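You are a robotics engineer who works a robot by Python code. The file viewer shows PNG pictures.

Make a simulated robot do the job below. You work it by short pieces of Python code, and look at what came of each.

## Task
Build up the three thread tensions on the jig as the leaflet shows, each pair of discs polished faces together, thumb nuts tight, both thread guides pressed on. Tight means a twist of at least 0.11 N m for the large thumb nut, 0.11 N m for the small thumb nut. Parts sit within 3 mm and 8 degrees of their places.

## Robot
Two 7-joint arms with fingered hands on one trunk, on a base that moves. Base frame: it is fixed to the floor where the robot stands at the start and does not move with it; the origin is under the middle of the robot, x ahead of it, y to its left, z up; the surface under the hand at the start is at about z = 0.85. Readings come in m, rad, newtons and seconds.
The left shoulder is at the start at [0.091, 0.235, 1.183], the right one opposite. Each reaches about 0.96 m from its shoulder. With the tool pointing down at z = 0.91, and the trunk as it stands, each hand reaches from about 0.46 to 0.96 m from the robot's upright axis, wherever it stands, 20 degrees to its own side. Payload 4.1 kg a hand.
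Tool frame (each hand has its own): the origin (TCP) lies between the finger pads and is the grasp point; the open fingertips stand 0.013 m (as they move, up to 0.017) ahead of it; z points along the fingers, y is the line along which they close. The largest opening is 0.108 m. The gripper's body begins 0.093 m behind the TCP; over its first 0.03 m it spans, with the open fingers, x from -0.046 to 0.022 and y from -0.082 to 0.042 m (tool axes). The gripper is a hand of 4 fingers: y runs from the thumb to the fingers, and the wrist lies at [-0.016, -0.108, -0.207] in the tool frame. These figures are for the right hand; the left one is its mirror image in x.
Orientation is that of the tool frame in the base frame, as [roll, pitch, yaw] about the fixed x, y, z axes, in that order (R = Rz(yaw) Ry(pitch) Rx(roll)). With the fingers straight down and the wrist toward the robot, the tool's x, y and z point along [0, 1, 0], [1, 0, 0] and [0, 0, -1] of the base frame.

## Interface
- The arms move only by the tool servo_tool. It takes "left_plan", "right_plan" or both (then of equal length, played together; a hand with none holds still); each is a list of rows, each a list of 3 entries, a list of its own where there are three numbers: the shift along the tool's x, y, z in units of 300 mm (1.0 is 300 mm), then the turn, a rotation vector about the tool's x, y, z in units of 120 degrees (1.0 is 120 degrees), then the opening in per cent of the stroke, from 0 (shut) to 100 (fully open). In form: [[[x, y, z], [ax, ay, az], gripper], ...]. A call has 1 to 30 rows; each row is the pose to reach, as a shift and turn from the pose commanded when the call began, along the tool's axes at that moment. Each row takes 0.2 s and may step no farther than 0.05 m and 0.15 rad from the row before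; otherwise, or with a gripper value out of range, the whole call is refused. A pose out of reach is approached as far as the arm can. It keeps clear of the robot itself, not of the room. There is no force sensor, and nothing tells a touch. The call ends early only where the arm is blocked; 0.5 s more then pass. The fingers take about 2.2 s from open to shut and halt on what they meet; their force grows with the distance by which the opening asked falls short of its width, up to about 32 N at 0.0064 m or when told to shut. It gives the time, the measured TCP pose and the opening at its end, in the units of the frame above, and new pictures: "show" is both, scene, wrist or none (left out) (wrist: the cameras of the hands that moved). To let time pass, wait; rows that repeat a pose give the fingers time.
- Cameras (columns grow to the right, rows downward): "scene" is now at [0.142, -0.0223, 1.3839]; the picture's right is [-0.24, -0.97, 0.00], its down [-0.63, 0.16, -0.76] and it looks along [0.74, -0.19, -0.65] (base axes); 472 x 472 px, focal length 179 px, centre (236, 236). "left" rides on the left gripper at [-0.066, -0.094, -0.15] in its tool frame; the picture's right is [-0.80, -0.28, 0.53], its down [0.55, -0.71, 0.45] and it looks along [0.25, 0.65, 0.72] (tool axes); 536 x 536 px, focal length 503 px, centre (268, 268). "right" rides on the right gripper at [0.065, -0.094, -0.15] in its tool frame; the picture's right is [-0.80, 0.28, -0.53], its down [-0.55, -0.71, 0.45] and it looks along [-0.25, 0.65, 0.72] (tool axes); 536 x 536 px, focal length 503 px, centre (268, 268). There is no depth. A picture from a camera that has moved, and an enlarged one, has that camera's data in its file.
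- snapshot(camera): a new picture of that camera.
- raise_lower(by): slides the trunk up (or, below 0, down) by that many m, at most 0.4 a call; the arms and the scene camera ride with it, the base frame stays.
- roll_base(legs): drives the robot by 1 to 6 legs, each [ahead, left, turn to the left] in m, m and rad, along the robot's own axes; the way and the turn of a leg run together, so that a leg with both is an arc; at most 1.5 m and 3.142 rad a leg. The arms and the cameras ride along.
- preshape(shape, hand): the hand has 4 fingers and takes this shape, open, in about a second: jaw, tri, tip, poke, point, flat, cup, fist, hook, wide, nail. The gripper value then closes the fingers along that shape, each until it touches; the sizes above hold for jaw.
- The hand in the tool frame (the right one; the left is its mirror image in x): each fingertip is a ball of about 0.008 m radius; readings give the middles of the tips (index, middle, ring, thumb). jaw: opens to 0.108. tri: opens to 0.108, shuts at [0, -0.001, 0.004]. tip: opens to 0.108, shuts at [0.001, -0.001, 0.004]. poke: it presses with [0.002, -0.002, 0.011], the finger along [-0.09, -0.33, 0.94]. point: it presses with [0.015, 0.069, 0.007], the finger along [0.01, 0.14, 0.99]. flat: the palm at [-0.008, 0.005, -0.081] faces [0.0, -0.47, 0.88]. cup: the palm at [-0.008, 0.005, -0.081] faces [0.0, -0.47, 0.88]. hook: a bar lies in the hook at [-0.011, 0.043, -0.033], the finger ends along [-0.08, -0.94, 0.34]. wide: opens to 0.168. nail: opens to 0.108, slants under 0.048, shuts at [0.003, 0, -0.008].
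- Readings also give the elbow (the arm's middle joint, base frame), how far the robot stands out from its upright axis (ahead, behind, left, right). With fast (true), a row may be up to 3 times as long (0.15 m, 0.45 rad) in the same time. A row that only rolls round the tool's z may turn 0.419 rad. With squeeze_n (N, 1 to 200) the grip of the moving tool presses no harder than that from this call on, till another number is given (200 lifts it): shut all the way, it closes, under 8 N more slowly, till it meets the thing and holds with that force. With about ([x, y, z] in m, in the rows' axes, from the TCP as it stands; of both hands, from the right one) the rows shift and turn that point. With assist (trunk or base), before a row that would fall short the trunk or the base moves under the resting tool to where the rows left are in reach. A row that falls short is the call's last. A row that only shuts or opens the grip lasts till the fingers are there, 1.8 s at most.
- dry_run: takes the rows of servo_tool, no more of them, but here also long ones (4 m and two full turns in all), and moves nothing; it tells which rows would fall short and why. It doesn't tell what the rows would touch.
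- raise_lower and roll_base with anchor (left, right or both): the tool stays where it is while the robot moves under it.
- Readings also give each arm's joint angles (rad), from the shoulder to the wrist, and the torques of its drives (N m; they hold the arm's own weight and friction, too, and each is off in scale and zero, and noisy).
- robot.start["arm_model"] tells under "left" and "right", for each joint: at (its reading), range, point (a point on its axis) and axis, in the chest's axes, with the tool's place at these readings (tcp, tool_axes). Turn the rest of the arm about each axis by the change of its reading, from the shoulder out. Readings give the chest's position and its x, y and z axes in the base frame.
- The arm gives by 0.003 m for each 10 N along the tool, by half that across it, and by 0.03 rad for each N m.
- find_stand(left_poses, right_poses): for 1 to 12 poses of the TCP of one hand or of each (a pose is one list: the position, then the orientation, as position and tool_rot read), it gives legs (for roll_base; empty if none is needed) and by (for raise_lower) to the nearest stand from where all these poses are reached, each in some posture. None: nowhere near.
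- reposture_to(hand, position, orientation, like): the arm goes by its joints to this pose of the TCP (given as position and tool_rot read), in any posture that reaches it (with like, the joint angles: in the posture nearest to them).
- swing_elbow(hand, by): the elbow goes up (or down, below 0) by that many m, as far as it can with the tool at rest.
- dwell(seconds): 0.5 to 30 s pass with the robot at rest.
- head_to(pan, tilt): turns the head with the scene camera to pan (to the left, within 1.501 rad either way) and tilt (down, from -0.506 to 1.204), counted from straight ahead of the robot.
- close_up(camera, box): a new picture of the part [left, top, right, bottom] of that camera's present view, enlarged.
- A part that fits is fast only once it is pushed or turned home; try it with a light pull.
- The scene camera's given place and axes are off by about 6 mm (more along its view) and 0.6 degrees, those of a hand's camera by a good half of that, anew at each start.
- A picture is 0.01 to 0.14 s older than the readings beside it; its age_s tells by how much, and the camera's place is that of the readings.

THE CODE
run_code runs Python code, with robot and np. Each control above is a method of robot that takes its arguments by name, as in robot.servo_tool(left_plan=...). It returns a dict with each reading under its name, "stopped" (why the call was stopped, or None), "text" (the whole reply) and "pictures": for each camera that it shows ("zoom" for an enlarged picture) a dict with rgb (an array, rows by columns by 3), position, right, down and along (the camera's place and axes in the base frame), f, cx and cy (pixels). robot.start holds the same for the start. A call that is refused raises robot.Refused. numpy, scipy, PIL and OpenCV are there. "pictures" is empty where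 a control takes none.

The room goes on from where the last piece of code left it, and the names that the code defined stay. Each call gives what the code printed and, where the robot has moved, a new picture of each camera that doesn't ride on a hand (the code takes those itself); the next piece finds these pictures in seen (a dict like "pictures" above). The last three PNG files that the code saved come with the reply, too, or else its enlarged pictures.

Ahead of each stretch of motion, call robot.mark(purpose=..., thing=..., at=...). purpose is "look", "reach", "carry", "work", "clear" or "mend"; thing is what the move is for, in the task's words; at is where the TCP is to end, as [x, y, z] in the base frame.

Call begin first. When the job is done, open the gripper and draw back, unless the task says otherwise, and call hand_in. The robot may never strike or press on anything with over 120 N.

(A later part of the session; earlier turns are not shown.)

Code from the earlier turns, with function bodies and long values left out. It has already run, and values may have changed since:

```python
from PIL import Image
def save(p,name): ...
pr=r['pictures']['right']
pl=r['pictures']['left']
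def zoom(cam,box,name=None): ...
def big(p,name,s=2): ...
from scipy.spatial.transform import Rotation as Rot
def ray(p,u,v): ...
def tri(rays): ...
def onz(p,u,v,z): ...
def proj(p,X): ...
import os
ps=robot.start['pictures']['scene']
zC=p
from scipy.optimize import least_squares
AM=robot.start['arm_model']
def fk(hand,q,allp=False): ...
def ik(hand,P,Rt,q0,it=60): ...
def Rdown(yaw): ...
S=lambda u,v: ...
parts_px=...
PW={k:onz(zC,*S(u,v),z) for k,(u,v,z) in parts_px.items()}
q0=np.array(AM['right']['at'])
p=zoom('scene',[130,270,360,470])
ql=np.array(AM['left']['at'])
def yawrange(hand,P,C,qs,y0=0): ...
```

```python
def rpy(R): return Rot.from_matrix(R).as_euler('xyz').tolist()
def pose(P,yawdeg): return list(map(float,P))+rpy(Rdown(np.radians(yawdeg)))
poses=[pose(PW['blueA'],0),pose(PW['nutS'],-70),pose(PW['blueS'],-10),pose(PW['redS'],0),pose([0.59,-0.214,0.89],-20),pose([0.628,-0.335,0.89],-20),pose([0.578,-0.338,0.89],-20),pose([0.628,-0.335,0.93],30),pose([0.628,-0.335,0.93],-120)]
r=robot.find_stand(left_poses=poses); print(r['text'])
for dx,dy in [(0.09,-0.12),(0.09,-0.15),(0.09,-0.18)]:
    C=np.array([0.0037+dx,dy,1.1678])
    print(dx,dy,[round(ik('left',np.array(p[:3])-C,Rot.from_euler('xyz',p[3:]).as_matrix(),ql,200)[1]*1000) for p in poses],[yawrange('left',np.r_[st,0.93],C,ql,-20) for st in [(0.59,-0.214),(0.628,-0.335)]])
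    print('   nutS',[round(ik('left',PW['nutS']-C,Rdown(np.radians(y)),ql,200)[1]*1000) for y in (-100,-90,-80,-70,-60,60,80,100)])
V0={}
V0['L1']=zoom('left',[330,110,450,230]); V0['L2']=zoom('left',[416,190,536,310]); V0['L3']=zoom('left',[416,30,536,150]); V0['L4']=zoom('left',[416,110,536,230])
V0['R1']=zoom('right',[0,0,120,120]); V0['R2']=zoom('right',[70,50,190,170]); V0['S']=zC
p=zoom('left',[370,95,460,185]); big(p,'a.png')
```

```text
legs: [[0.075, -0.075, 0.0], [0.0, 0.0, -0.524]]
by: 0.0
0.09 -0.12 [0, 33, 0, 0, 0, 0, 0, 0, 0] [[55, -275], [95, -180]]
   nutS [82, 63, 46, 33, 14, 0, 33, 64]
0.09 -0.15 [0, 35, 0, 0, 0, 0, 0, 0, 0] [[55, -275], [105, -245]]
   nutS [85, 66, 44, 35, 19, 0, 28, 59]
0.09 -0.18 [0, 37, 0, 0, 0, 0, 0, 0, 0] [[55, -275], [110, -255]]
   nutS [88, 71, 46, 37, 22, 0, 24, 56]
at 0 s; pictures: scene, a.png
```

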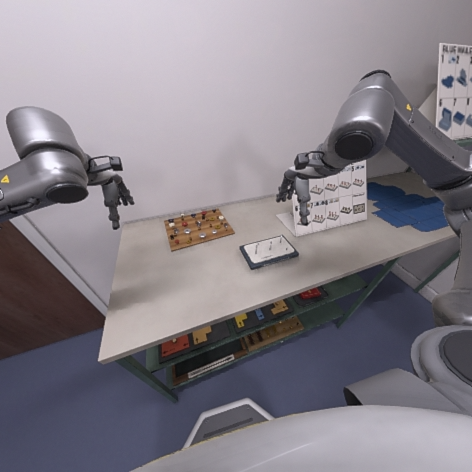

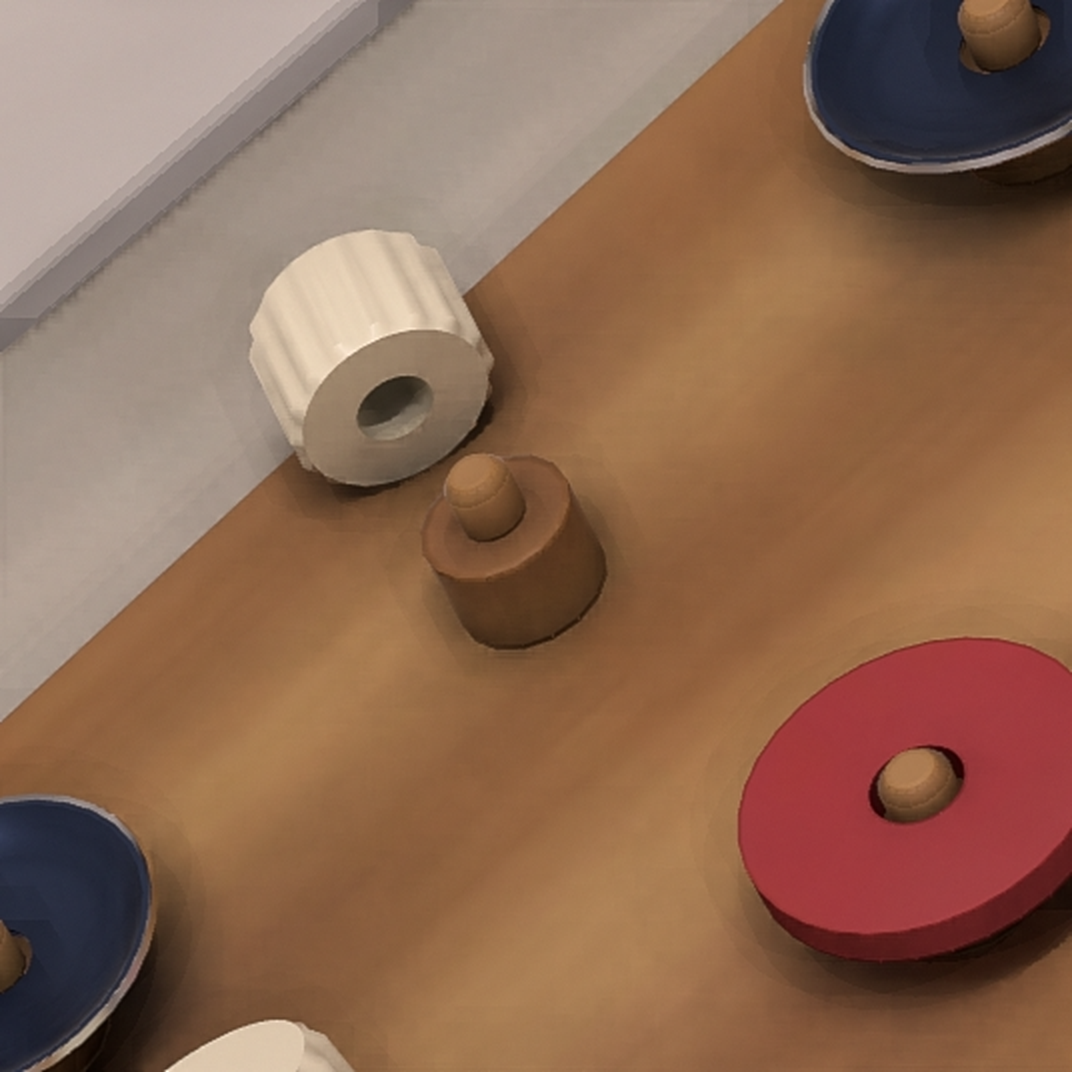

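```python
robot.mark(purpose='reach',thing='thread guide',at=[0.716,0.038,1.105])
r=robot.roll_base(legs=[[0.09,-0.15,0.0]]); print(r['text']); st=r
pl1=robot.snapshot(camera='left')['pictures']['left']; save(pl1,'a.png')
pr1=robot.snapshot(camera='right')['pictures']['right']; save(pr1,'b.png')
ps1=r['pictures']['scene']
```

```text
time_s: 2.1
left_position: [0.7164, 0.0371, 1.1037]
left_tool_rot: [-3.14, -0.003, 1.571]
left_grip_width: 0.1079
left_shape: jaw
left_fingertips: [[-0.0092, 0.0604, 0.0031], [0.0101, 0.061, 0.0042], [0.0277, 0.0614, 0.0006], [0.0062, -0.061, 0.0021]]
left_joint angles: [1.253, 1.066, -0.833, 2.185, 1.103, -1.665, 1.272]
left_joint torques: [19.62, 5.02, 8.64, 1.0, -1.27, 0.59, 0.28]
left_elbow: [0.465, 0.3407, 1.1881]
right_position: [0.5933, -0.4142, 1.1214]
right_tool_rot: [-3.14, 0.0, 1.571]
right_grip_width: 0.1081
right_shape: jaw
right_fingertips: [[0.0088, 0.0605, 0.0038], [-0.0092, 0.062, 0.0038], [-0.0272, 0.0625, 0.0005], [-0.006, -0.0613, 0.0014]]
right_joint angles: [1.044, 1.309, -0.365, 2.147, -1.805, 1.738, -2.199]
right_joint torques: [14.84, 9.63, 6.84, -1.73, 0.09, -0.5, 0.07]
right_elbow: [0.378, -0.7155, 1.1935]
trunk travel left (down, up): [-0.675, 0.265]
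robot x, y, heading: [0.0926, -0.1521, 0.004]
stands out: [0.707, 0.289, 0.569, 0.644]
chest position: [0.0948, -0.1517, 1.1675]
chest axes: [[1.0, 0.0002, -0.0036], [-0.0002, 1.0, 0.0], [0.0036, 0.0, 1.0]]
head pan, tilt: [-0.246, 0.703]
at 2 s; pictures: scene, a.png, b.png
```

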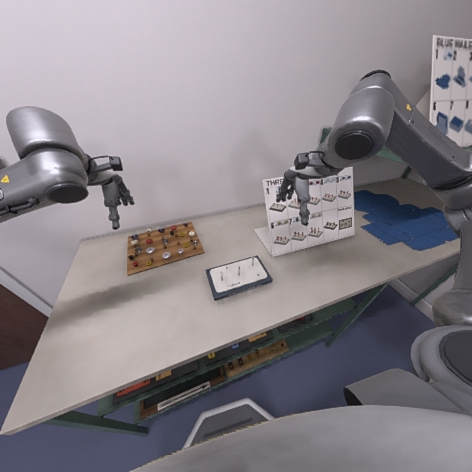

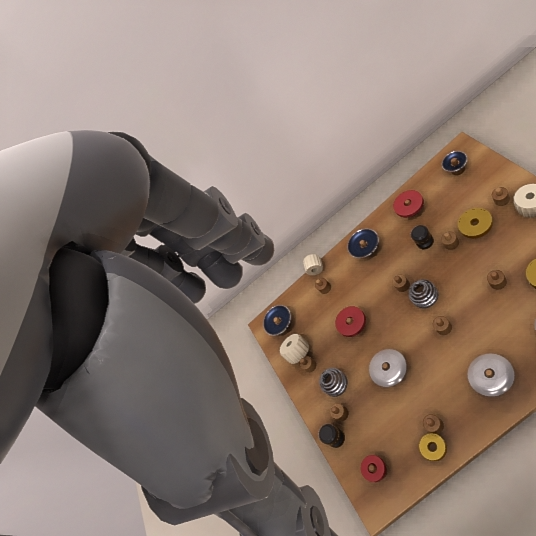

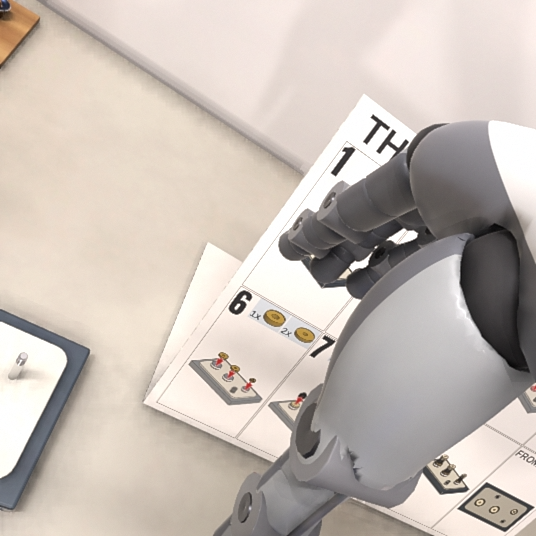

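```python
p=zoom('right',[180,275,340,435]); big(p,'a.png')
p=zoom('scene',[258,160,360,262]); big(p,'b.png')
p=zoom('right',[416,430,536,536]); big(p,'c.png')
```

```text
at 2 s; pictures: a.png, b.png, c.png
```

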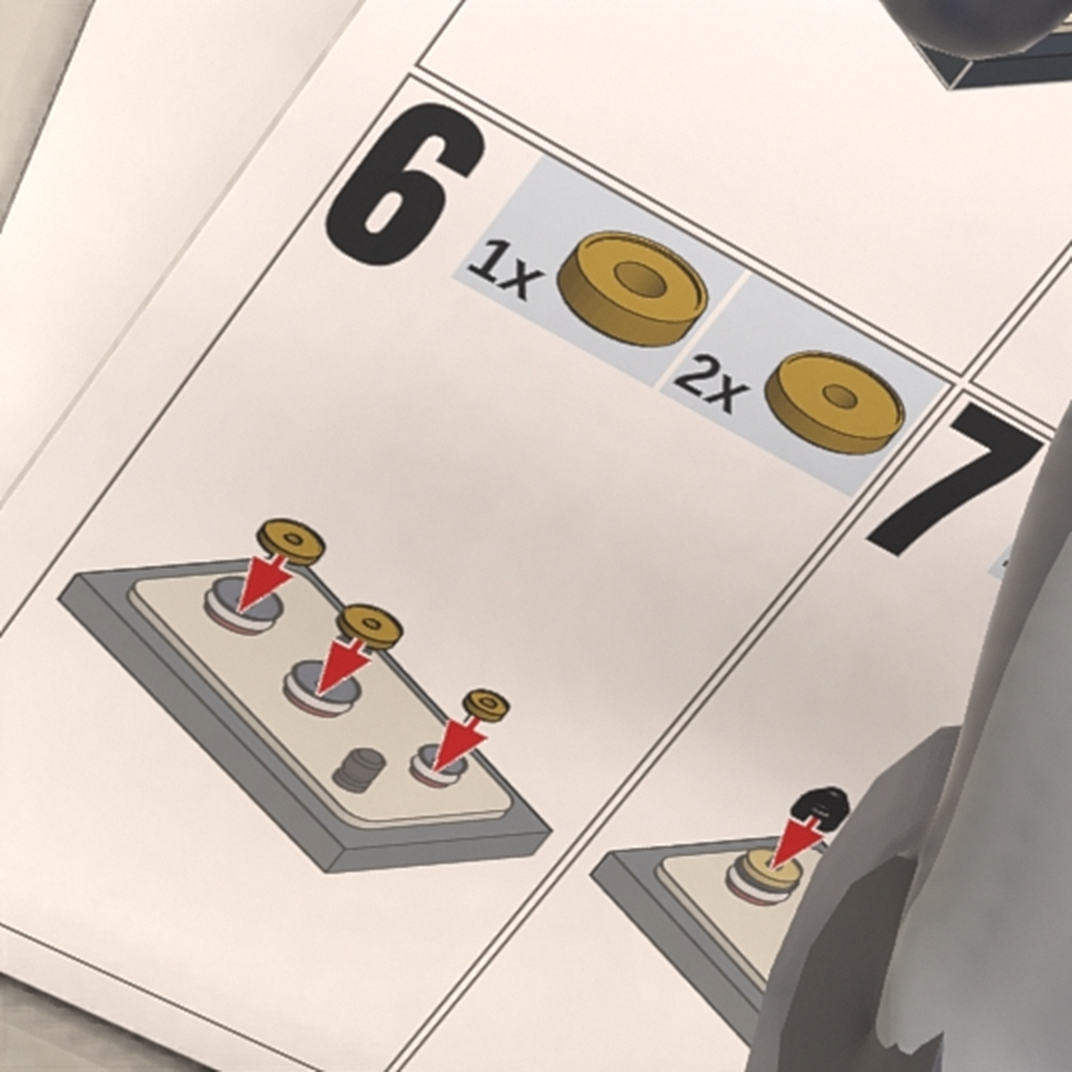

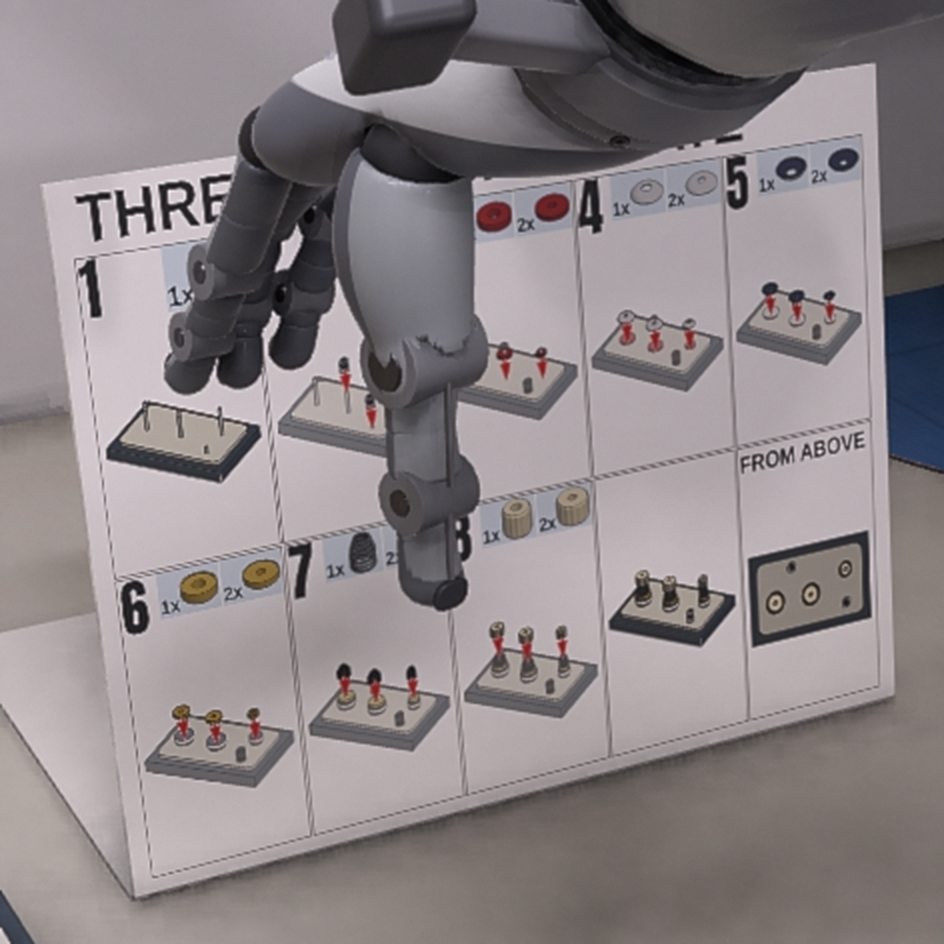

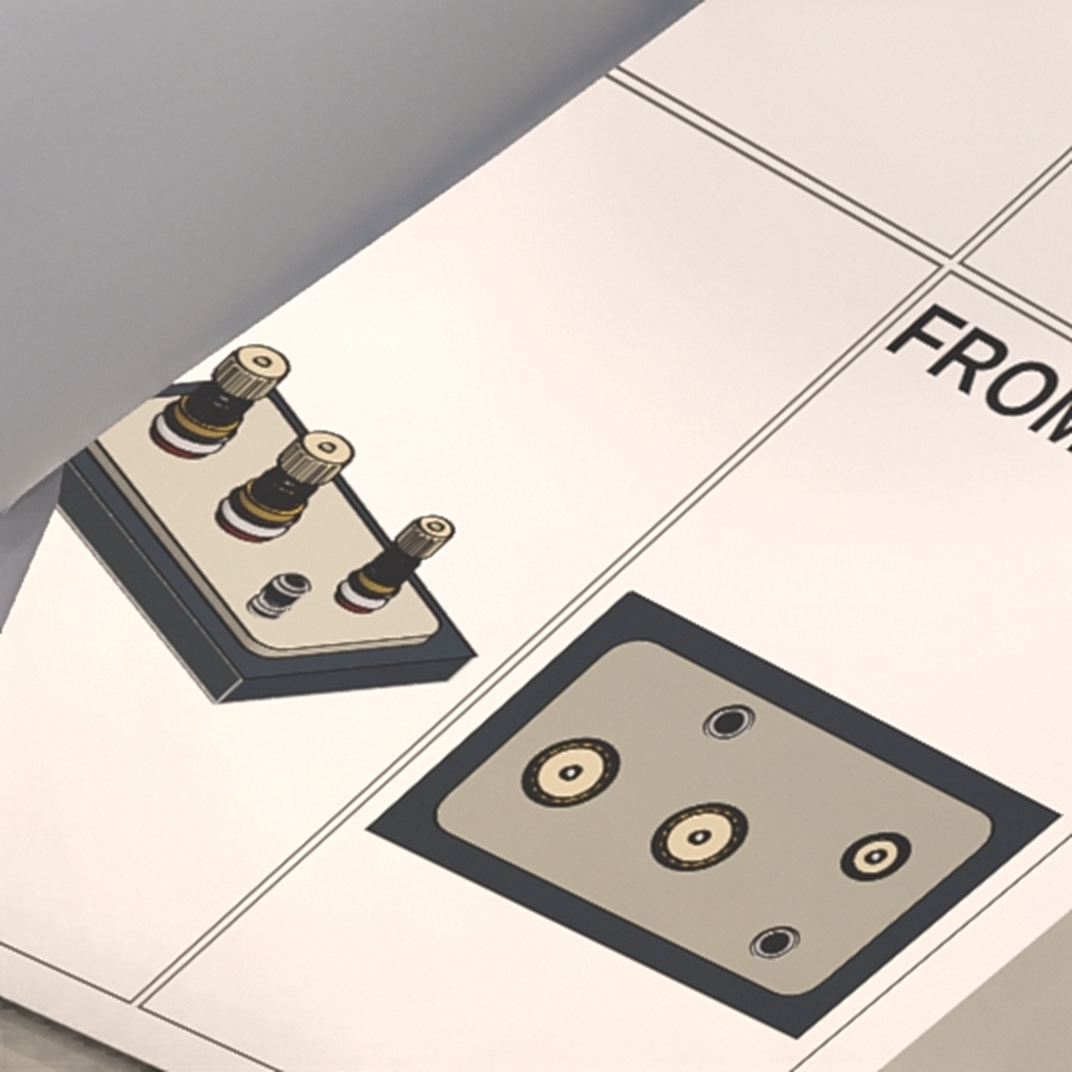

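```python
V1={}
V1['L1']=zoom('left',[250,240,410,400]); big(V1['L1'],'a.png')
V1['L2']=zoom('left',[310,340,470,500]); big(V1['L2'],'b.png')
V1['L3']=zoom('left',[376,140,536,300]); big(V1['L3'],'c.png')
V1['L4']=zoom('left',[376,260,536,420])
V1['S']=zoom('scene',[125,210,205,290]); V1['SJ']=zoom('scene',[200,235,280,315])
print(V1['L1']['f'],V1['L1']['cx'],V1['L1']['cy'])
```

```text
1686.3 60.3 93.8
at 2 s; pictures: a.png, b.png, c.png
```

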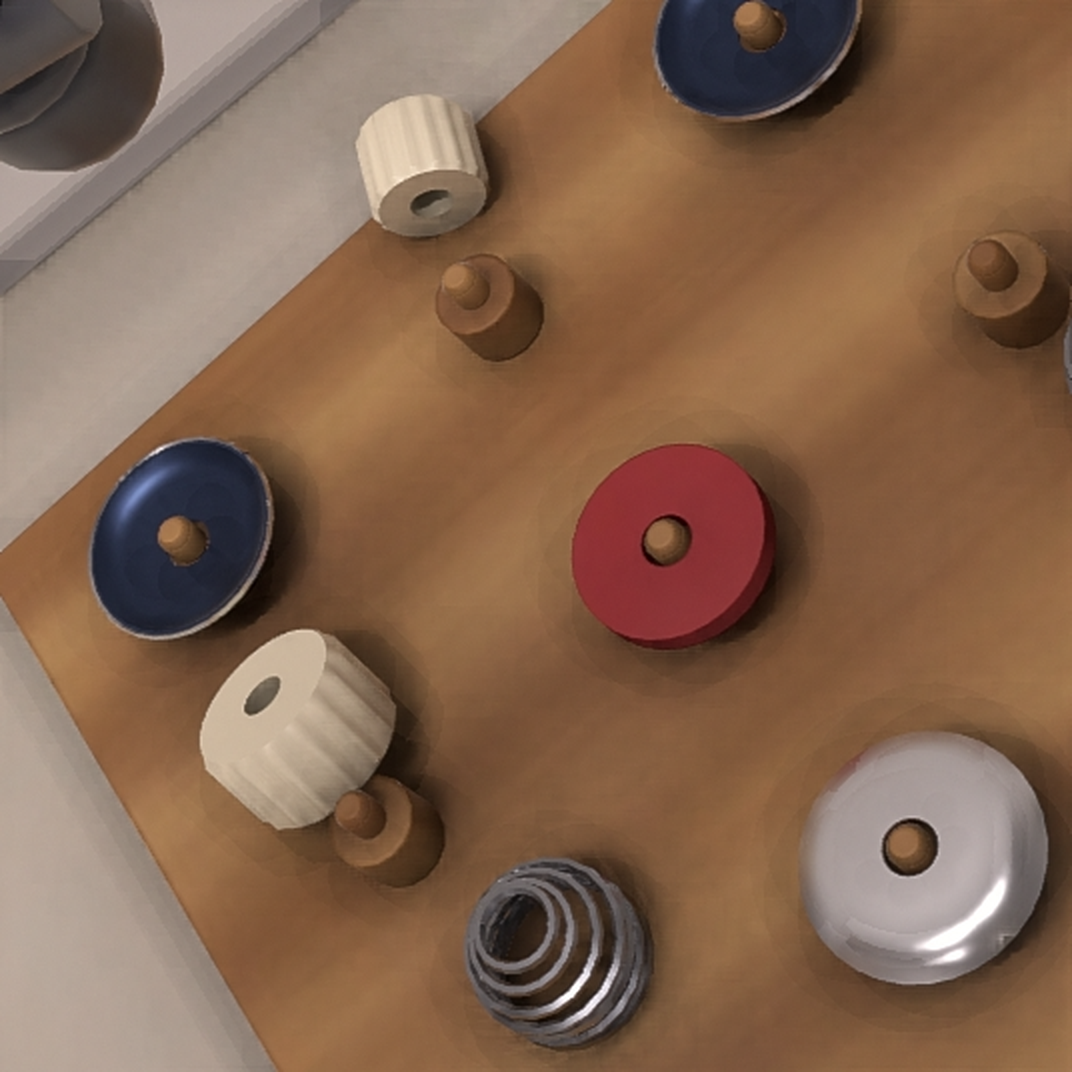

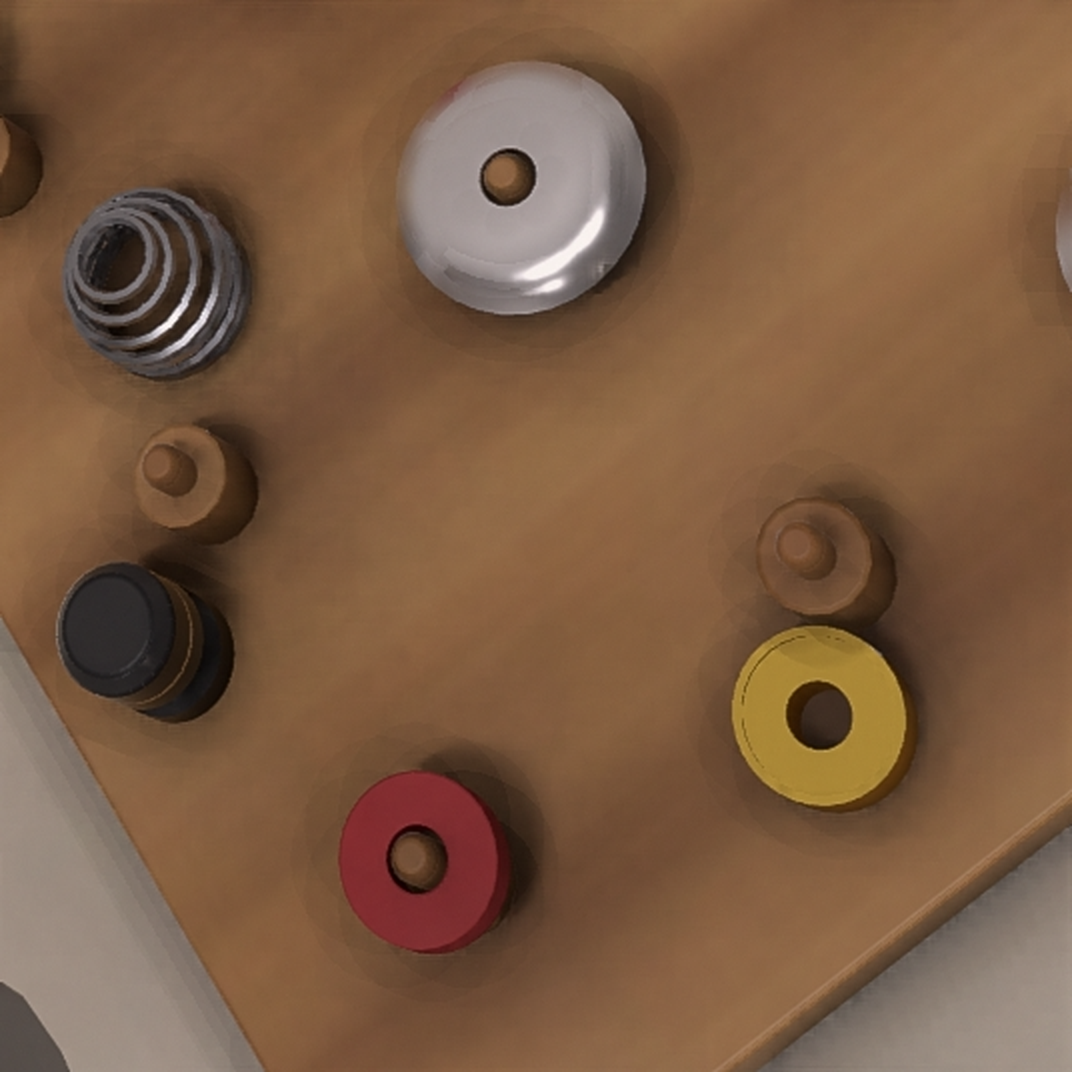

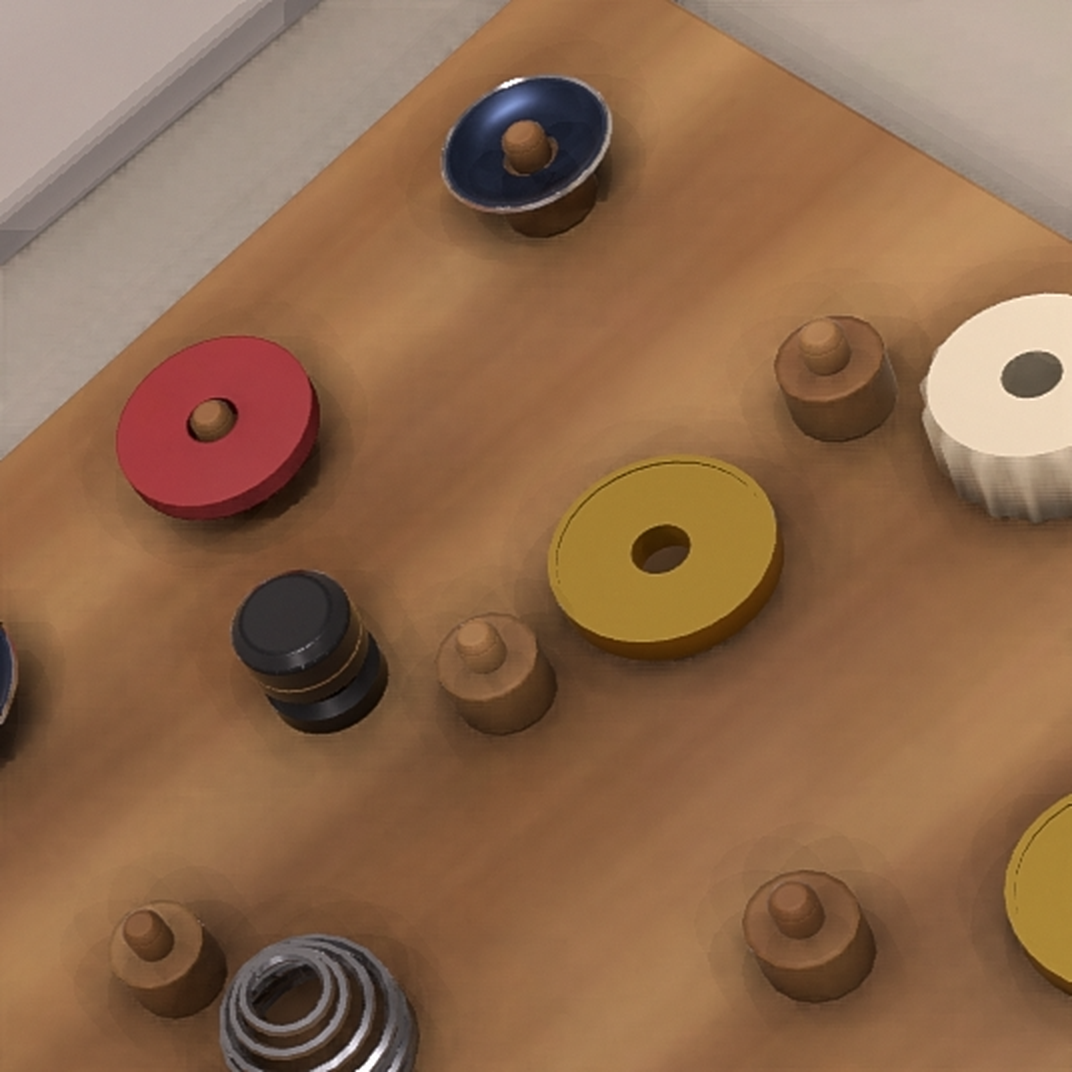

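```python
import cv2
def bx(box,u,v,n=1072): return (box[0]+u*(box[2]-box[0])/n, box[1]+v*(box[3]-box[1])/n)
La0=lambda u,v:('L0',bx([330,90,480,240],u,v)); Lb0=lambda u,v:('L0',bx([400,170,536,306],u,v)); Rc0=lambda u,v:('R0',bx([30,10,190,170],u,v))
L1a=lambda u,v:('L1',bx([250,240,410,400],u,v)); L1b=lambda u,v:('L1',bx([310,340,470,500],u,v)); L1c=lambda u,v:('L1',bx([376,140,536,300],u,v))
S0=lambda u,v:('S0',(u/2,v/2))
obs={'redA':[La0(836,506),L1a(666,540),S0(291,422)],'redS':[Lb0(673,814),L1b(418,859),S0(201,627)],
'domeA':[Lb0(711,158),L1a(910,846),S0(321,499)],'redB':[Rc0(581,154),L1c(212,419),S0(518,292)],
'yelA':[Rc0(596,454),L1c(661,549),S0(616,362)],'nutB':[Rc0(801,620),L1c(1031,374),S0(722,349)],
'guideA':[Lb0(272,650),L1b(106,625),S0(137,559)],'guideB':[Rc0(434,196),L1c(287,612),S0(510,333)],
'nutA':[La0(396,708),L1a(262,695)],'nutS':[La0(522,280),L1a(432,202),S0(264,333)],'yelS':[L1b(819,714),S0(336,630)],
'yelB':[Rc0(460,731),S0(681,457)],'domeS':[Rc0(214,738),S0(641,509)],
'blueA':[La0(276,605),L1a(181,538),S0(129,381)],'blueS':[Rc0(869,337),L1c(526,144),S0(639,264)],
'cBL':[La0(32,707),S0(46,385)],'cBR':[Rc0(1040,395),S0(684,240)]}
cams={'L0':pl,'R0':pr,'L1':pl1,'S0':zC}
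def adj(p,d):
    q=dict(p); R=Rot.from_rotvec(d[3:]).as_matrix()
    q['position']=p['position']+d[:3]
    for k in ('right','down','along'): q[k]=R@p[k]
    return q
names=list(obs); X0=np.array([tri([ray(cams[c],*uv) for c,uv in obs[n]])[0] for n in names])
def res(x):
    dL,dR,dS,n0,n1=x[:30].reshape(5,6); X=x[30:].reshape(-1,3)
    cc={'L0':adj(pl,dL+n0),'L1':adj(pl1,dL+n1),'R0':adj(pr,dR),'S0':adj(zC,dS)}
    r=[]
    for n,P in zip(names,X):
        for c,uv in obs[n]: r+=list((proj(cc[c],P)-uv)/(0.6 if c=='S0' else 0.25))
    sg=lambda a,b:np.array([a]*3+[b]*3)
    Z=dict(zip(names,X[:,2]))
    r+=[(Z['redA']-Z['redB'])/2e-4,(Z['redA']-Z['redS'])/5e-4,(Z['guideA']-Z['guideB'])/2e-4,(Z['yelA']-Z['yelB'])/2e-4,(Z['yelA']-Z['yelS'])/5e-4,(Z['cBL']-Z['cBR'])/3e-4]
    return np.r_[r,dL/sg(.0025,.004),dR/sg(.0025,.004),dS/sg(.005,.007),n0/sg(.0008,.001),n1/sg(.0008,.001)]
s=least_squares(res,np.r_[np.zeros(30),X0.ravel()],loss='soft_l1')
print(s.cost); print(s.x[:30].reshape(5,6).round(4))
M0=dict(zip(names,s.x[30:].reshape(-1,3)))
for n in names: print(n,M0[n].round(4))
BA0=s.x[:30].reshape(5,6).copy()
```

```text
11.07863322208777
[[ 0.0015 -0.0015 -0.0001 -0.0002 -0.0021 -0.0019]
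 [-0.0002  0.0005 -0.001   0.0005 -0.0004  0.0029]
 [-0.008   0.0044  0.0074 -0.0071  0.0018  0.003 ]
 [ 0.0002 -0.0003 -0.0002 -0.0001  0.0001 -0.0004]
 [-0.0001  0.0002  0.0002  0.0001 -0.0002  0.0003]]
redA [0.8624 0.0504 0.8763]
redS [0.7426 0.0856 0.8763]
domeA [0.8073 0.0405 0.8769]
redB [ 0.9376 -0.0495  0.8763]
yelA [ 0.8841 -0.0847  0.8689]
nutB [ 0.8707 -0.1285  0.8778]
guideA [0.7815 0.1079 0.8812]
guideB [ 0.8988 -0.0421  0.8811]
nutA [0.873  0.11   0.8808]
nutS [0.9367 0.0603 0.8712]
yelS [0.7386 0.0392 0.8689]
yelB [ 0.8116 -0.1003  0.8689]
domeS [ 0.7736 -0.0788  0.8764]
blueA [0.9069 0.1149 0.8757]
blueS [ 0.9473 -0.1045  0.8759]
cBL [0.9331 0.1528 0.8615]
cBR [ 0.9854 -0.1307  0.8615]
at 2 s; pictures: none, as the robot has not moved
```

```python
from scipy.ndimage import map_coordinates, gaussian_filter
EZ=np.array([0,0,1.])
def basis(n):
    n=np.asarray(n,float)/np.linalg.norm(n); a=np.cross(n,[0,1,0]) if abs(n[1])<0.9 else np.cross(n,[1,0,0]); a/=np.linalg.norm(a); return a,np.cross(n,a)
def circ(C,r,n=EZ,N=90,th=None):
    a,b=basis(n); th=np.linspace(0,2*np.pi,N,endpoint=False) if th is None else th
    return np.asarray(C)+r*(np.outer(np.cos(th),a)+np.outer(np.sin(th),b))
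def sm(p):
    if '_sm' not in p: p['_sm']=gaussian_filter(np.asarray(p['rgb']).astype(np.float32),(0.8,0.8,0))
    return p['_sm']
def edges(p,C,r,n=EZ,side=None,search=6,N=120,thr=3.0,near=0.25):
    # side: None all, 'near' half facing camera, 'far' the other half
    X=circ(C,r,n,N); out=(X-C)/r
    v=p['position']-C; nn=np.asarray(n)/np.linalg.norm(n); v=v-nn*(v@nn); v/=np.linalg.norm(v)
    U=proj(p,X); T=np.roll(U,-1,0)-np.roll(U,1,0); Nn=np.c_[T[:,1],-T[:,0]]; Nn/=np.linalg.norm(Nn,axis=1)[:,None]
    keep=np.ones(N,bool)
    if side=='near': keep=out@v>near
    if side=='far': keep=out@v<-near
    H,W=p['rgb'].shape[:2]
    keep&=(U[:,0]>search+2)&(U[:,0]<W-search-3)&(U[:,1]>search+2)&(U[:,1]<H-search-3)
    U=U[keep];Nn=Nn[keep]
    if len(U)==0: return np.zeros((0,2))
    ss=np.arange(-search-1,search+1.01,0.5); P=U[:,None,:]+ss[None,:,None]*Nn[:,None,:]
    im=sm(p); prof=np.stack([map_coordinates(im[:,:,c],[P[...,1]-0.5,P[...,0]-0.5],order=1) for c in range(3)],-1)
    g=np.linalg.norm(prof[:,2:]-prof[:,:-2],axis=-1); sc=ss[1:-1]
    gw=g*np.exp(-0.5*(sc/(search*1.0))**2)
    pts=[]
    for i in range(len(U)):
        k=np.argmax(gw[i])
        while 0<k<len(sc)-1 and g[i,k+1]>g[i,k]: k+=1
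        while 0<k<len(sc)-1 and g[i,k-1]>g[i,k]: k-=1
        if k==0 or k==len(sc)-1 or g[i,k]<thr: continue
        a,b,c=g[i,k-1:k+2]; d=0.5*(a-c)/(a-2*b+c-1e-9)
        pts.append(U[i]+(sc[k]+0.5*d)*Nn[i])
    return np.array(pts).reshape(-1,2)
def cres(p,pts,C,r,n=EZ):
    # signed pixel distance of pts from the projected circle
    if len(pts)==0: return np.zeros(0)
    nn=np.asarray(n)/np.linalg.norm(n)
    def f(q):
        D=p['along']+np.outer((q[:,0]-p['cx'])/p['f'],p['right'])+np.outer((q[:,1]-p['cy'])/p['f'],p['down'])
        t=((C-p['position'])@nn)/(D@nn); return np.linalg.norm(p['position']+D*t[:,None]-C,axis=1)-r
    f0=f(pts); gx=f(pts+[0.5,0])-f(pts-[0.5,0]); gy=f(pts+[0,0.5])-f(pts-[0,0.5])
    return f0/np.hypot(gx,gy)
def fit(model,x0,searches=(10,5,2.5,2),prior=None,xs=1e-3,verbose=False):
    # model(x)-> list of (pic,C,r,n,side)
    x=np.array(x0,float)
    for s in searches:
        E=[edges(p,C,r,n,side,s) for p,C,r,n,side in model(x)]
        def f(y):
            rr=np.concatenate([cres(p,e,C,r,n) for e,(p,C,r,n,side) in zip(E,model(y))])
            return rr if prior is None else np.r_[rr,prior(y)]
        o=least_squares(f,x,loss='cauchy',f_scale=max(0.4,s/6),x_scale=xs); x=o.x
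    rr=[cres(p,e,C,r,n) for e,(p,C,r,n,side) in zip(E,model(x))]
    info=[(int((np.abs(a)<0.8).sum()),len(a)) for a in rr]
    return x,info
def overlay(p,circs,s=2,pts=(),crop=None):
    im=cv2.resize(np.asarray(p['rgb']).astype(np.uint8),None,fx=s,fy=s,interpolation=cv2.INTER_CUBIC)
    for c in circs:
        U=proj(p,circ(c[0],c[1],c[2] if len(c)>2 else EZ,48))*s-0.5
        for u in U: cv2.circle(im,(int(round(u[0]*16)),int(round(u[1]*16))),16,(0,255,0),-1,cv2.LINE_AA,4)
    for X in pts:
        u=proj(p,X)*s-0.5; cv2.drawMarker(im,(int(u[0]),int(u[1])),(255,0,255),cv2.MARKER_CROSS,10,1)
    return im
def show(im,name): Image.fromarray(im).save(name)
dL,dR,dS,n0,n1=BA0
A0={k:adj(v,dL+n0) for k,v in V0.items() if k[0]=='L'}; A0.update({k:adj(v,dR) for k,v in V0.items() if k[0]=='R'})
A1={k:adj(v,dL+n1) for k,v in V1.items() if k[0]=='L'}
allv=list(A0.values())+list(A1.values())
def views(X,m=40):
    o=[]
    for p in allv:
        u=proj(p,X)
        if (u>m).all() and (u<536-m).all(): o.append(p)
    return o
def fitpart(name,C,rings,x0,searches=(8,4,2)):
    vs=views(C)
    def model(x):
        return [(p,x[:3]+EZ*dz,r,EZ,side) for p in vs for (dz,r,side) in rings(x[3:])]
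    x,info=fit(model,np.r_[C,x0],searches)
    print(name,len(vs),(x*1000).round(2),info); return x
for k,r0 in (('redA',.014),('redB',.014),('redS',.0095)):
    fitpart(k,M0[k],lambda y:[(0,y[0],None),(0,y[1],None),(-y[2],y[0],'near')],[r0,.0034,.004])
for k,r0 in (('yelA',.0135),('yelS',.009)):
    fitpart(k,M0[k],lambda y:[(0,y[0],None),(0,y[1],None),(-y[2],y[0],'near')],[r0,.0034,.005])
for k,r0 in (('blueA',.015),('blueS',.0105)):
    fitpart(k,M0[k]+[0,0,.001],lambda y:[(0,y[0],None)],[r0])
fitpart('domeA',M0['domeA'],lambda y:[(-y[2],y[0],'near'),(0,y[1],None)],[.015,.0034,.004])
fitpart('nutB',M0['nutB'],lambda y:[(0,y[0],None),(0,y[1],None)],[.0115,.003])
for k in ('guideA','guideB'):
    fitpart(k,M0[k],lambda y:[(0,y[0],None),(-y[2],y[1],'near')],[.0055,.007,.019])
```

```text
redA 2 [862.19  50.44 876.47  13.91   3.68   3.69] [(116, 120), (108, 120), (50, 51), (116, 120), (104, 120), (51, 51)]
redB 2 [936.42 -49.36 877.62  13.96   3.69   3.66] [(115, 120), (107, 120), (46, 50), (118, 120), (106, 120), (49, 50)]
redS 2 [742.66  85.63 876.1    9.44   3.67   3.65] [(117, 120), (120, 120), (47, 50), (116, 120), (120, 120), (45, 46)]
yelA 2 [884.27 -84.66 868.69  13.73   3.6    5.16] [(53, 120), (63, 120), (32, 50), (53, 120), (120, 120), (44, 49)]
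yelS 1 [ 2.541122e+04  1.471688e+04 -8.289281e+04  2.049520e+03  7.816200e+02
 -6.963000e+01] [(120, 120), (120, 120), (50, 50)]
blueA 2 [907.92 115.11 874.38  15.58] [(73, 117), (91, 117)]
blueS 2 [ 947.34 -104.55  876.29   10.7 ] [(115, 120), (110, 120)]
domeA 3 [807.29  40.61 876.66  15.81   3.6    3.62] [(50, 50), (120, 120), (51, 51), (120, 120), (51, 51), (120, 120)]
nutB 1 [1395.56  -49.7   428.12   24.84    6.93] [(116, 119), (120, 120)]
guideA 2 [781.72 108.14 881.4    5.93   7.88  19.47] [(64, 112), (50, 51), (69, 118), (50, 50)]
guideB 3 [898.76 -42.11 882.11   5.79   8.09  18.8 ] [(69, 111), (49, 51), (70, 115), (30, 51), (60, 109), (45, 51)]
at 2 s; pictures: none, as the robot has not moved
```

```python
from scipy.spatial.transform import Slerp
ZT=0.8627
L1adj=adj(pl1,dL+n1); R0adj=adj(pr,dR); S0adj=adj(zC,dS)
PEG=[onz(L1adj,*c[1],ZT+.01) for c in [L1a(475,293),L1a(373,824),L1b(179,477),L1b(814,557),L1c(489,659),L1c(831,360),L1c(803,921),L1c(157,947)]]
PEG+=[onz(R0adj,*c[1],ZT+.01) for c in [Rc0(668,724),Rc0(557,951)]]+[onz(L1adj,442,324,ZT+.01)]
print(np.round(PEG,4))
LOG=[]
def rd(r,h='left'): return np.array(r[h+'_position']),Rot.from_euler('xyz',r[h+'_tool_rot']).as_matrix()
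class Hand: pass
H=Hand(); H.P,H.R=rd(st); H.g=100.0; H.last=st
def pct(w): return float(np.clip(w/0.108*100,0,100))
def dense(wps,blend=0.04):
    P=[np.array(w[0],float) for w in wps]; n=len(P)
    pts=[];par=[]
    def seg(a,b,ta,tb):
        for t in np.linspace(0,1,40,endpoint=False): pts.append(a+(b-a)*t); par.append(ta+(tb-ta)*t)
    cur=P[0];tc=0
    for i in range(1,n-1):
        l0=np.linalg.norm(P[i]-P[i-1])+1e-9;l1=np.linalg.norm(P[i+1]-P[i])+1e-9
        f0=min(blend/l0,0.5);f1=min(blend/l1,0.5)
        a=P[i]+(P[i-1]-P[i])*f0;b=P[i]+(P[i+1]-P[i])*f1
        seg(cur,a,tc,i-f0)
        for t in np.linspace(0,1,40,endpoint=False):
            pts.append((1-t)**2*a+2*t*(1-t)*P[i]+t*t*b); par.append((1-t)**2*(i-f0)+2*t*(1-t)*i+t*t*(i+f1))
        cur=b;tc=i+f1
    seg(cur,P[-1],tc,n-1); pts.append(P[-1]);par.append(n-1)
    return np.array(pts),np.array(par)
def plan(wps,v=0.04,w=0.13,blend=0.04,nmin=2,ease=1.0):
    # wps: (P,R,grip%) after the present pose
    wps=[(H.P,H.R,H.g)]+list(wps)
    pts,par=dense(wps,blend); sl=Slerp(np.arange(len(wps)),Rot.from_matrix([x[1] for x in wps])); Rs=sl(np.clip(par,0,len(wps)-1))
    gs=np.interp(par,np.arange(len(wps)),[x[2] for x in wps])
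    d=np.maximum.reduce([np.linalg.norm(np.diff(pts,axis=0),axis=1)/v,(Rs[1:]*Rs[:-1].inv()).magnitude()/w,np.abs(np.diff(gs))/14])+1e-9
    s=np.r_[0,np.cumsum(d)]; L=s[-1]
    # trapezoid speed profile
    ramp=min(2.0*ease,max(1e-6,np.sqrt(2*L)*ease)); N=max(nmin,int(np.ceil(L+ramp)))
    t=np.linspace(0,N,N*50+1); vv=np.clip(np.minimum(t,N-t)/min(ramp,N/2),0,1); S=np.cumsum(vv); S=(S-S[0])/(S[-1]-S[0])*L
    out=[]
    for k in range(1,N+1):
        sk=S[k*50]; pk=np.interp(sk,s,par)
        out.append((np.array([np.interp(sk,s,pts[:,j]) for j in range(3)]),sl(min(pk,len(wps)-1)).as_matrix(),float(np.interp(sk,s,gs))))
    return out
def torows(ps):
    return [[(H.R.T@(P-H.P)/0.3).tolist(),(Rot.from_matrix(H.R.T@R).as_rotvec()/np.radians(120)).tolist(),float(np.clip(g,0,100))] for P,R,g in ps]
def run(ps,quiet=False,**kw):
    r=robot.servo_tool(left_plan=torows(ps),**kw)
    P,R=rd(r); H.last=r
    H.P,H.R,H.g=np.array(ps[-1][0]),ps[-1][1],ps[-1][2]
    e=(P-H.P)*1000; er=Rot.from_matrix(R@H.R.T).as_rotvec()*1000
    LOG.append((r['time_s'],H.P.copy(),H.R.copy(),P,R,r['left_grip_width'],r['left_fingertips'],r['left_joint angles'],r['left_joint torques']))
    if r['stopped']: print('STOPPED',r['stopped']); print(r['text'][:600]); H.P,H.R=P,R
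    if not quiet: print('t %.1f rows %d cmd'%(r['time_s'],len(ps)),H.P.round(4),'err mm',e.round(1),'mrad',er.round(0),'w',r['left_grip_width'],'tips',(np.array(r['left_fingertips'])*1000).round(1).tolist())
    return r
def go(wps,squeeze=None,**kw):
    ps=plan(wps,**kw); k={} if squeeze is None else {'squeeze_n':squeeze}
    for i in range(0,len(ps),30):
        r=run(ps[i:i+30],**k)
        if r['stopped']: break
    return r
def dry(wps,**kw):
    ps=plan(wps,**kw); r=robot.dry_run(left_plan=torows(ps[:30])); return r['text']
def Y(d): return Rdown(np.radians(d))
gA=np.array([0.7817,0.1080,0.8814])
print(dry([(gA+[0,0,0.05],Y(50),pct(.034)),(gA,Y(50),pct(.034))]))
```

```text
[[ 0.9169  0.06    0.8727]
 [ 0.8513  0.1048  0.8727]
 [ 0.7971  0.0952  0.8727]
 [ 0.7523  0.0308  0.8727]
 [ 0.8815 -0.0594  0.8727]
 [ 0.8918 -0.1143  0.8727]
 [ 0.8269 -0.0691  0.8727]
 [ 0.8715 -0.0044  0.8727]
 [ 0.8365 -0.1231  0.8727]
 [ 0.7813 -0.1332  0.8727]
 [ 0.8162 -0.0149  0.8727]]
every row is in reach
left fingertips at the last pose, as now bent (base frame): [[0.827, 0.149, 0.879], [0.812, 0.161, 0.879], [0.799, 0.174, 0.883], [0.736, 0.066, 0.881]]
at 2 s; pictures: scene
```

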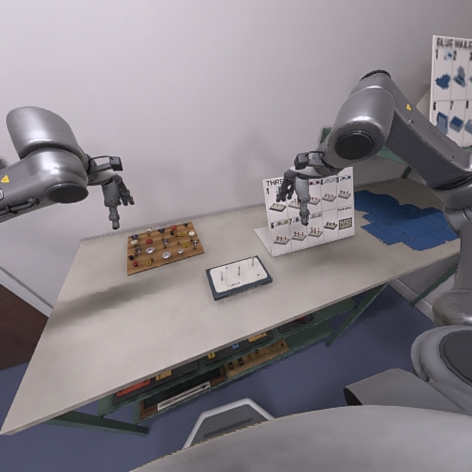

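```python
V1['tips']=zoom('left',[160,190,290,320]); V1['tipsr']=st
robot.mark(purpose='reach',thing='thread guide',at=[0.7817,0.108,0.878])
r=robot.preshape(shape='tri',hand='left'); print(r['left_fingertips'],r['left_grip_width'],r['left_position'],r['left_tool_rot'])
r=go([(gA+[0,0,0.045],Y(50),pct(.032))])
p2=robot.snapshot(camera='left')['pictures']['left']; st2=r; big(p2,'a.png')
print(r['left_joint angles'],r['left_elbow'],r['chest position'])
```

```text
[[-0.0099, 0.0614, 0.0033], [0.0101, 0.061, 0.0042], [0.0269, -0.0082, -0.0564], [0.0062, -0.061, 0.0021]] 0.1052 [0.7167, 0.0369, 1.1034] [-3.14, -0.003, 1.571]
t 5.9 rows 9 cmd [0.7817 0.108  0.9264] err mm [-1.5  1.3  2.6] mrad [-8.  1.  2.] w 0.0324 tips [[-9.3, 23.1, 4.2], [10.7, 24.3, 3.6], [27.0, -7.2, -60.3], [0.5, -24.1, 2.9]]
[1.063, 0.862, -1.042, 1.861, 0.737, -1.88, 1.909] [0.4821, 0.3013, 1.0908] [0.0953, -0.1521, 1.1676]
at 6 s; pictures: scene, a.png
```

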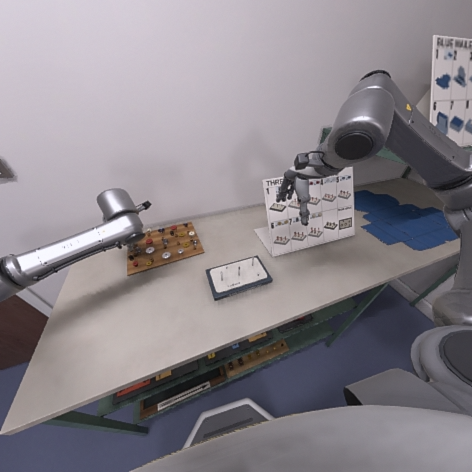

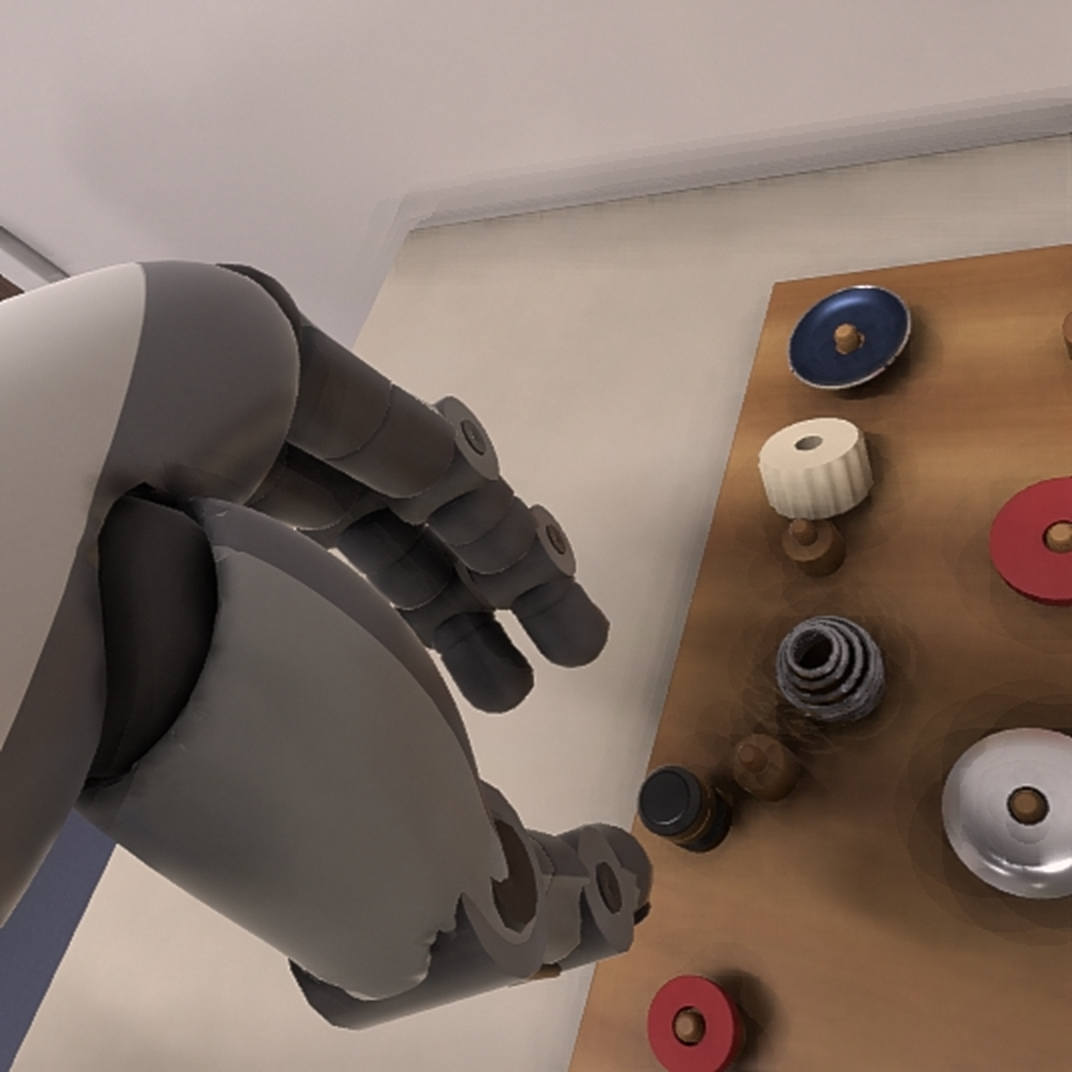

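```python
def camT(p):
    T=np.eye(4); T[:3,0]=p['right'];T[:3,1]=p['down'];T[:3,2]=p['along'];T[:3,3]=p['position']
    T[:3,:3]=Rot.from_matrix(T[:3,:3]).as_matrix(); return T
def mkT(P,R):
    T=np.eye(4);T[:3,:3]=R;T[:3,3]=P;return T
def dT(d): return mkT(d[:3],Rot.from_rotvec(d[3:]).as_matrix())
def Td(T): return np.r_[T[:3,3],Rot.from_matrix(T[:3,:3]).as_rotvec()]
def withT(p,T):
    sm(p); q=dict(p); q['right'],q['down'],q['along'],q['position']=T[:3,0],T[:3,1],T[:3,2],T[:3,3]; return q
inv=np.linalg.inv
Ts=[inv(mkT(*rd(a)))@camT(b) for a,b in ((robot.start,pl),(st,pl1),(st2,p2))]
for T in Ts: print(Td(T).round(4))
TC0=dT(np.mean([Td(T) for T in Ts],0))
def boxat(p,X,half):
    u=proj(p,X); h=max(45,p['f']*half/((X-p['position'])@p['along'])); n=p['rgb'].shape[0]
    h=min(h,n/2); c=np.clip(u,h,n-h); return [c[0]-h,c[1]-h,c[0]+h,c[1]+h]
def look(p,X,half,cam='left'): return zoom(cam,boxat(p,np.asarray(X),half))
V2={'tips':zoom('left',[205,265,345,405]),'thumb':zoom('left',[260,360,400,500]),'a':zoom('left',[300,436,400,536]),'b':zoom('left',[436,340,536,460]),'c':zoom('left',[446,220,536,310]),'d':zoom('left',[360,130,480,280]),'e':zoom('left',[310,300,450,440])}
Tt=camT(p2)@inv(TC0)
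tipsW=[(Tt@np.r_[t,1])[:3] for t in st2['left_fingertips']]
def balls(p,cs,r=0.008): return [(c,r,c-p['position']) for c in cs]
a=overlay(V2['tips'],balls(p2,tipsW),1); b=overlay(V2['thumb'],balls(p2,tipsW)+[(gA,.0059),(gA-EZ*.019,.008)],1)
Tt1=camT(pl1)@inv(TC0); c=overlay(V1['tips'],balls(pl1,[(Tt1@np.r_[t,1])[:3] for t in st['left_fingertips']]),1)
show(np.hstack([a,b,c]),'a.png')
for k,uv in [('guideA',(668,797)),('redS',(689,1026)),('domeA',(1028,804)),('redA',(1060,535)),('nutA',(808,443)),('blueA',(846,336)),('cBL',(775,283))]:
    print(k,(proj(p2,M0[k])-np.array(uv)/2).round(1))
```

```text
[-0.0646 -0.0933 -0.1515 -0.599  -0.8419 -2.4677]
[-0.0639 -0.0937 -0.1526 -0.5959 -0.8428 -2.467 ]
[-0.0662 -0.094  -0.1507 -0.5976 -0.8397 -2.4667]
guideA [-2.9  1.9]
redS [-1.4  2.4]
domeA [-0.   2.5]
redA [1.9 1.3]
nutA [ 0.2 -0. ]
blueA [0.3 0.5]
cBL [-0.8  0.2]
at 6 s; pictures: a.png
```

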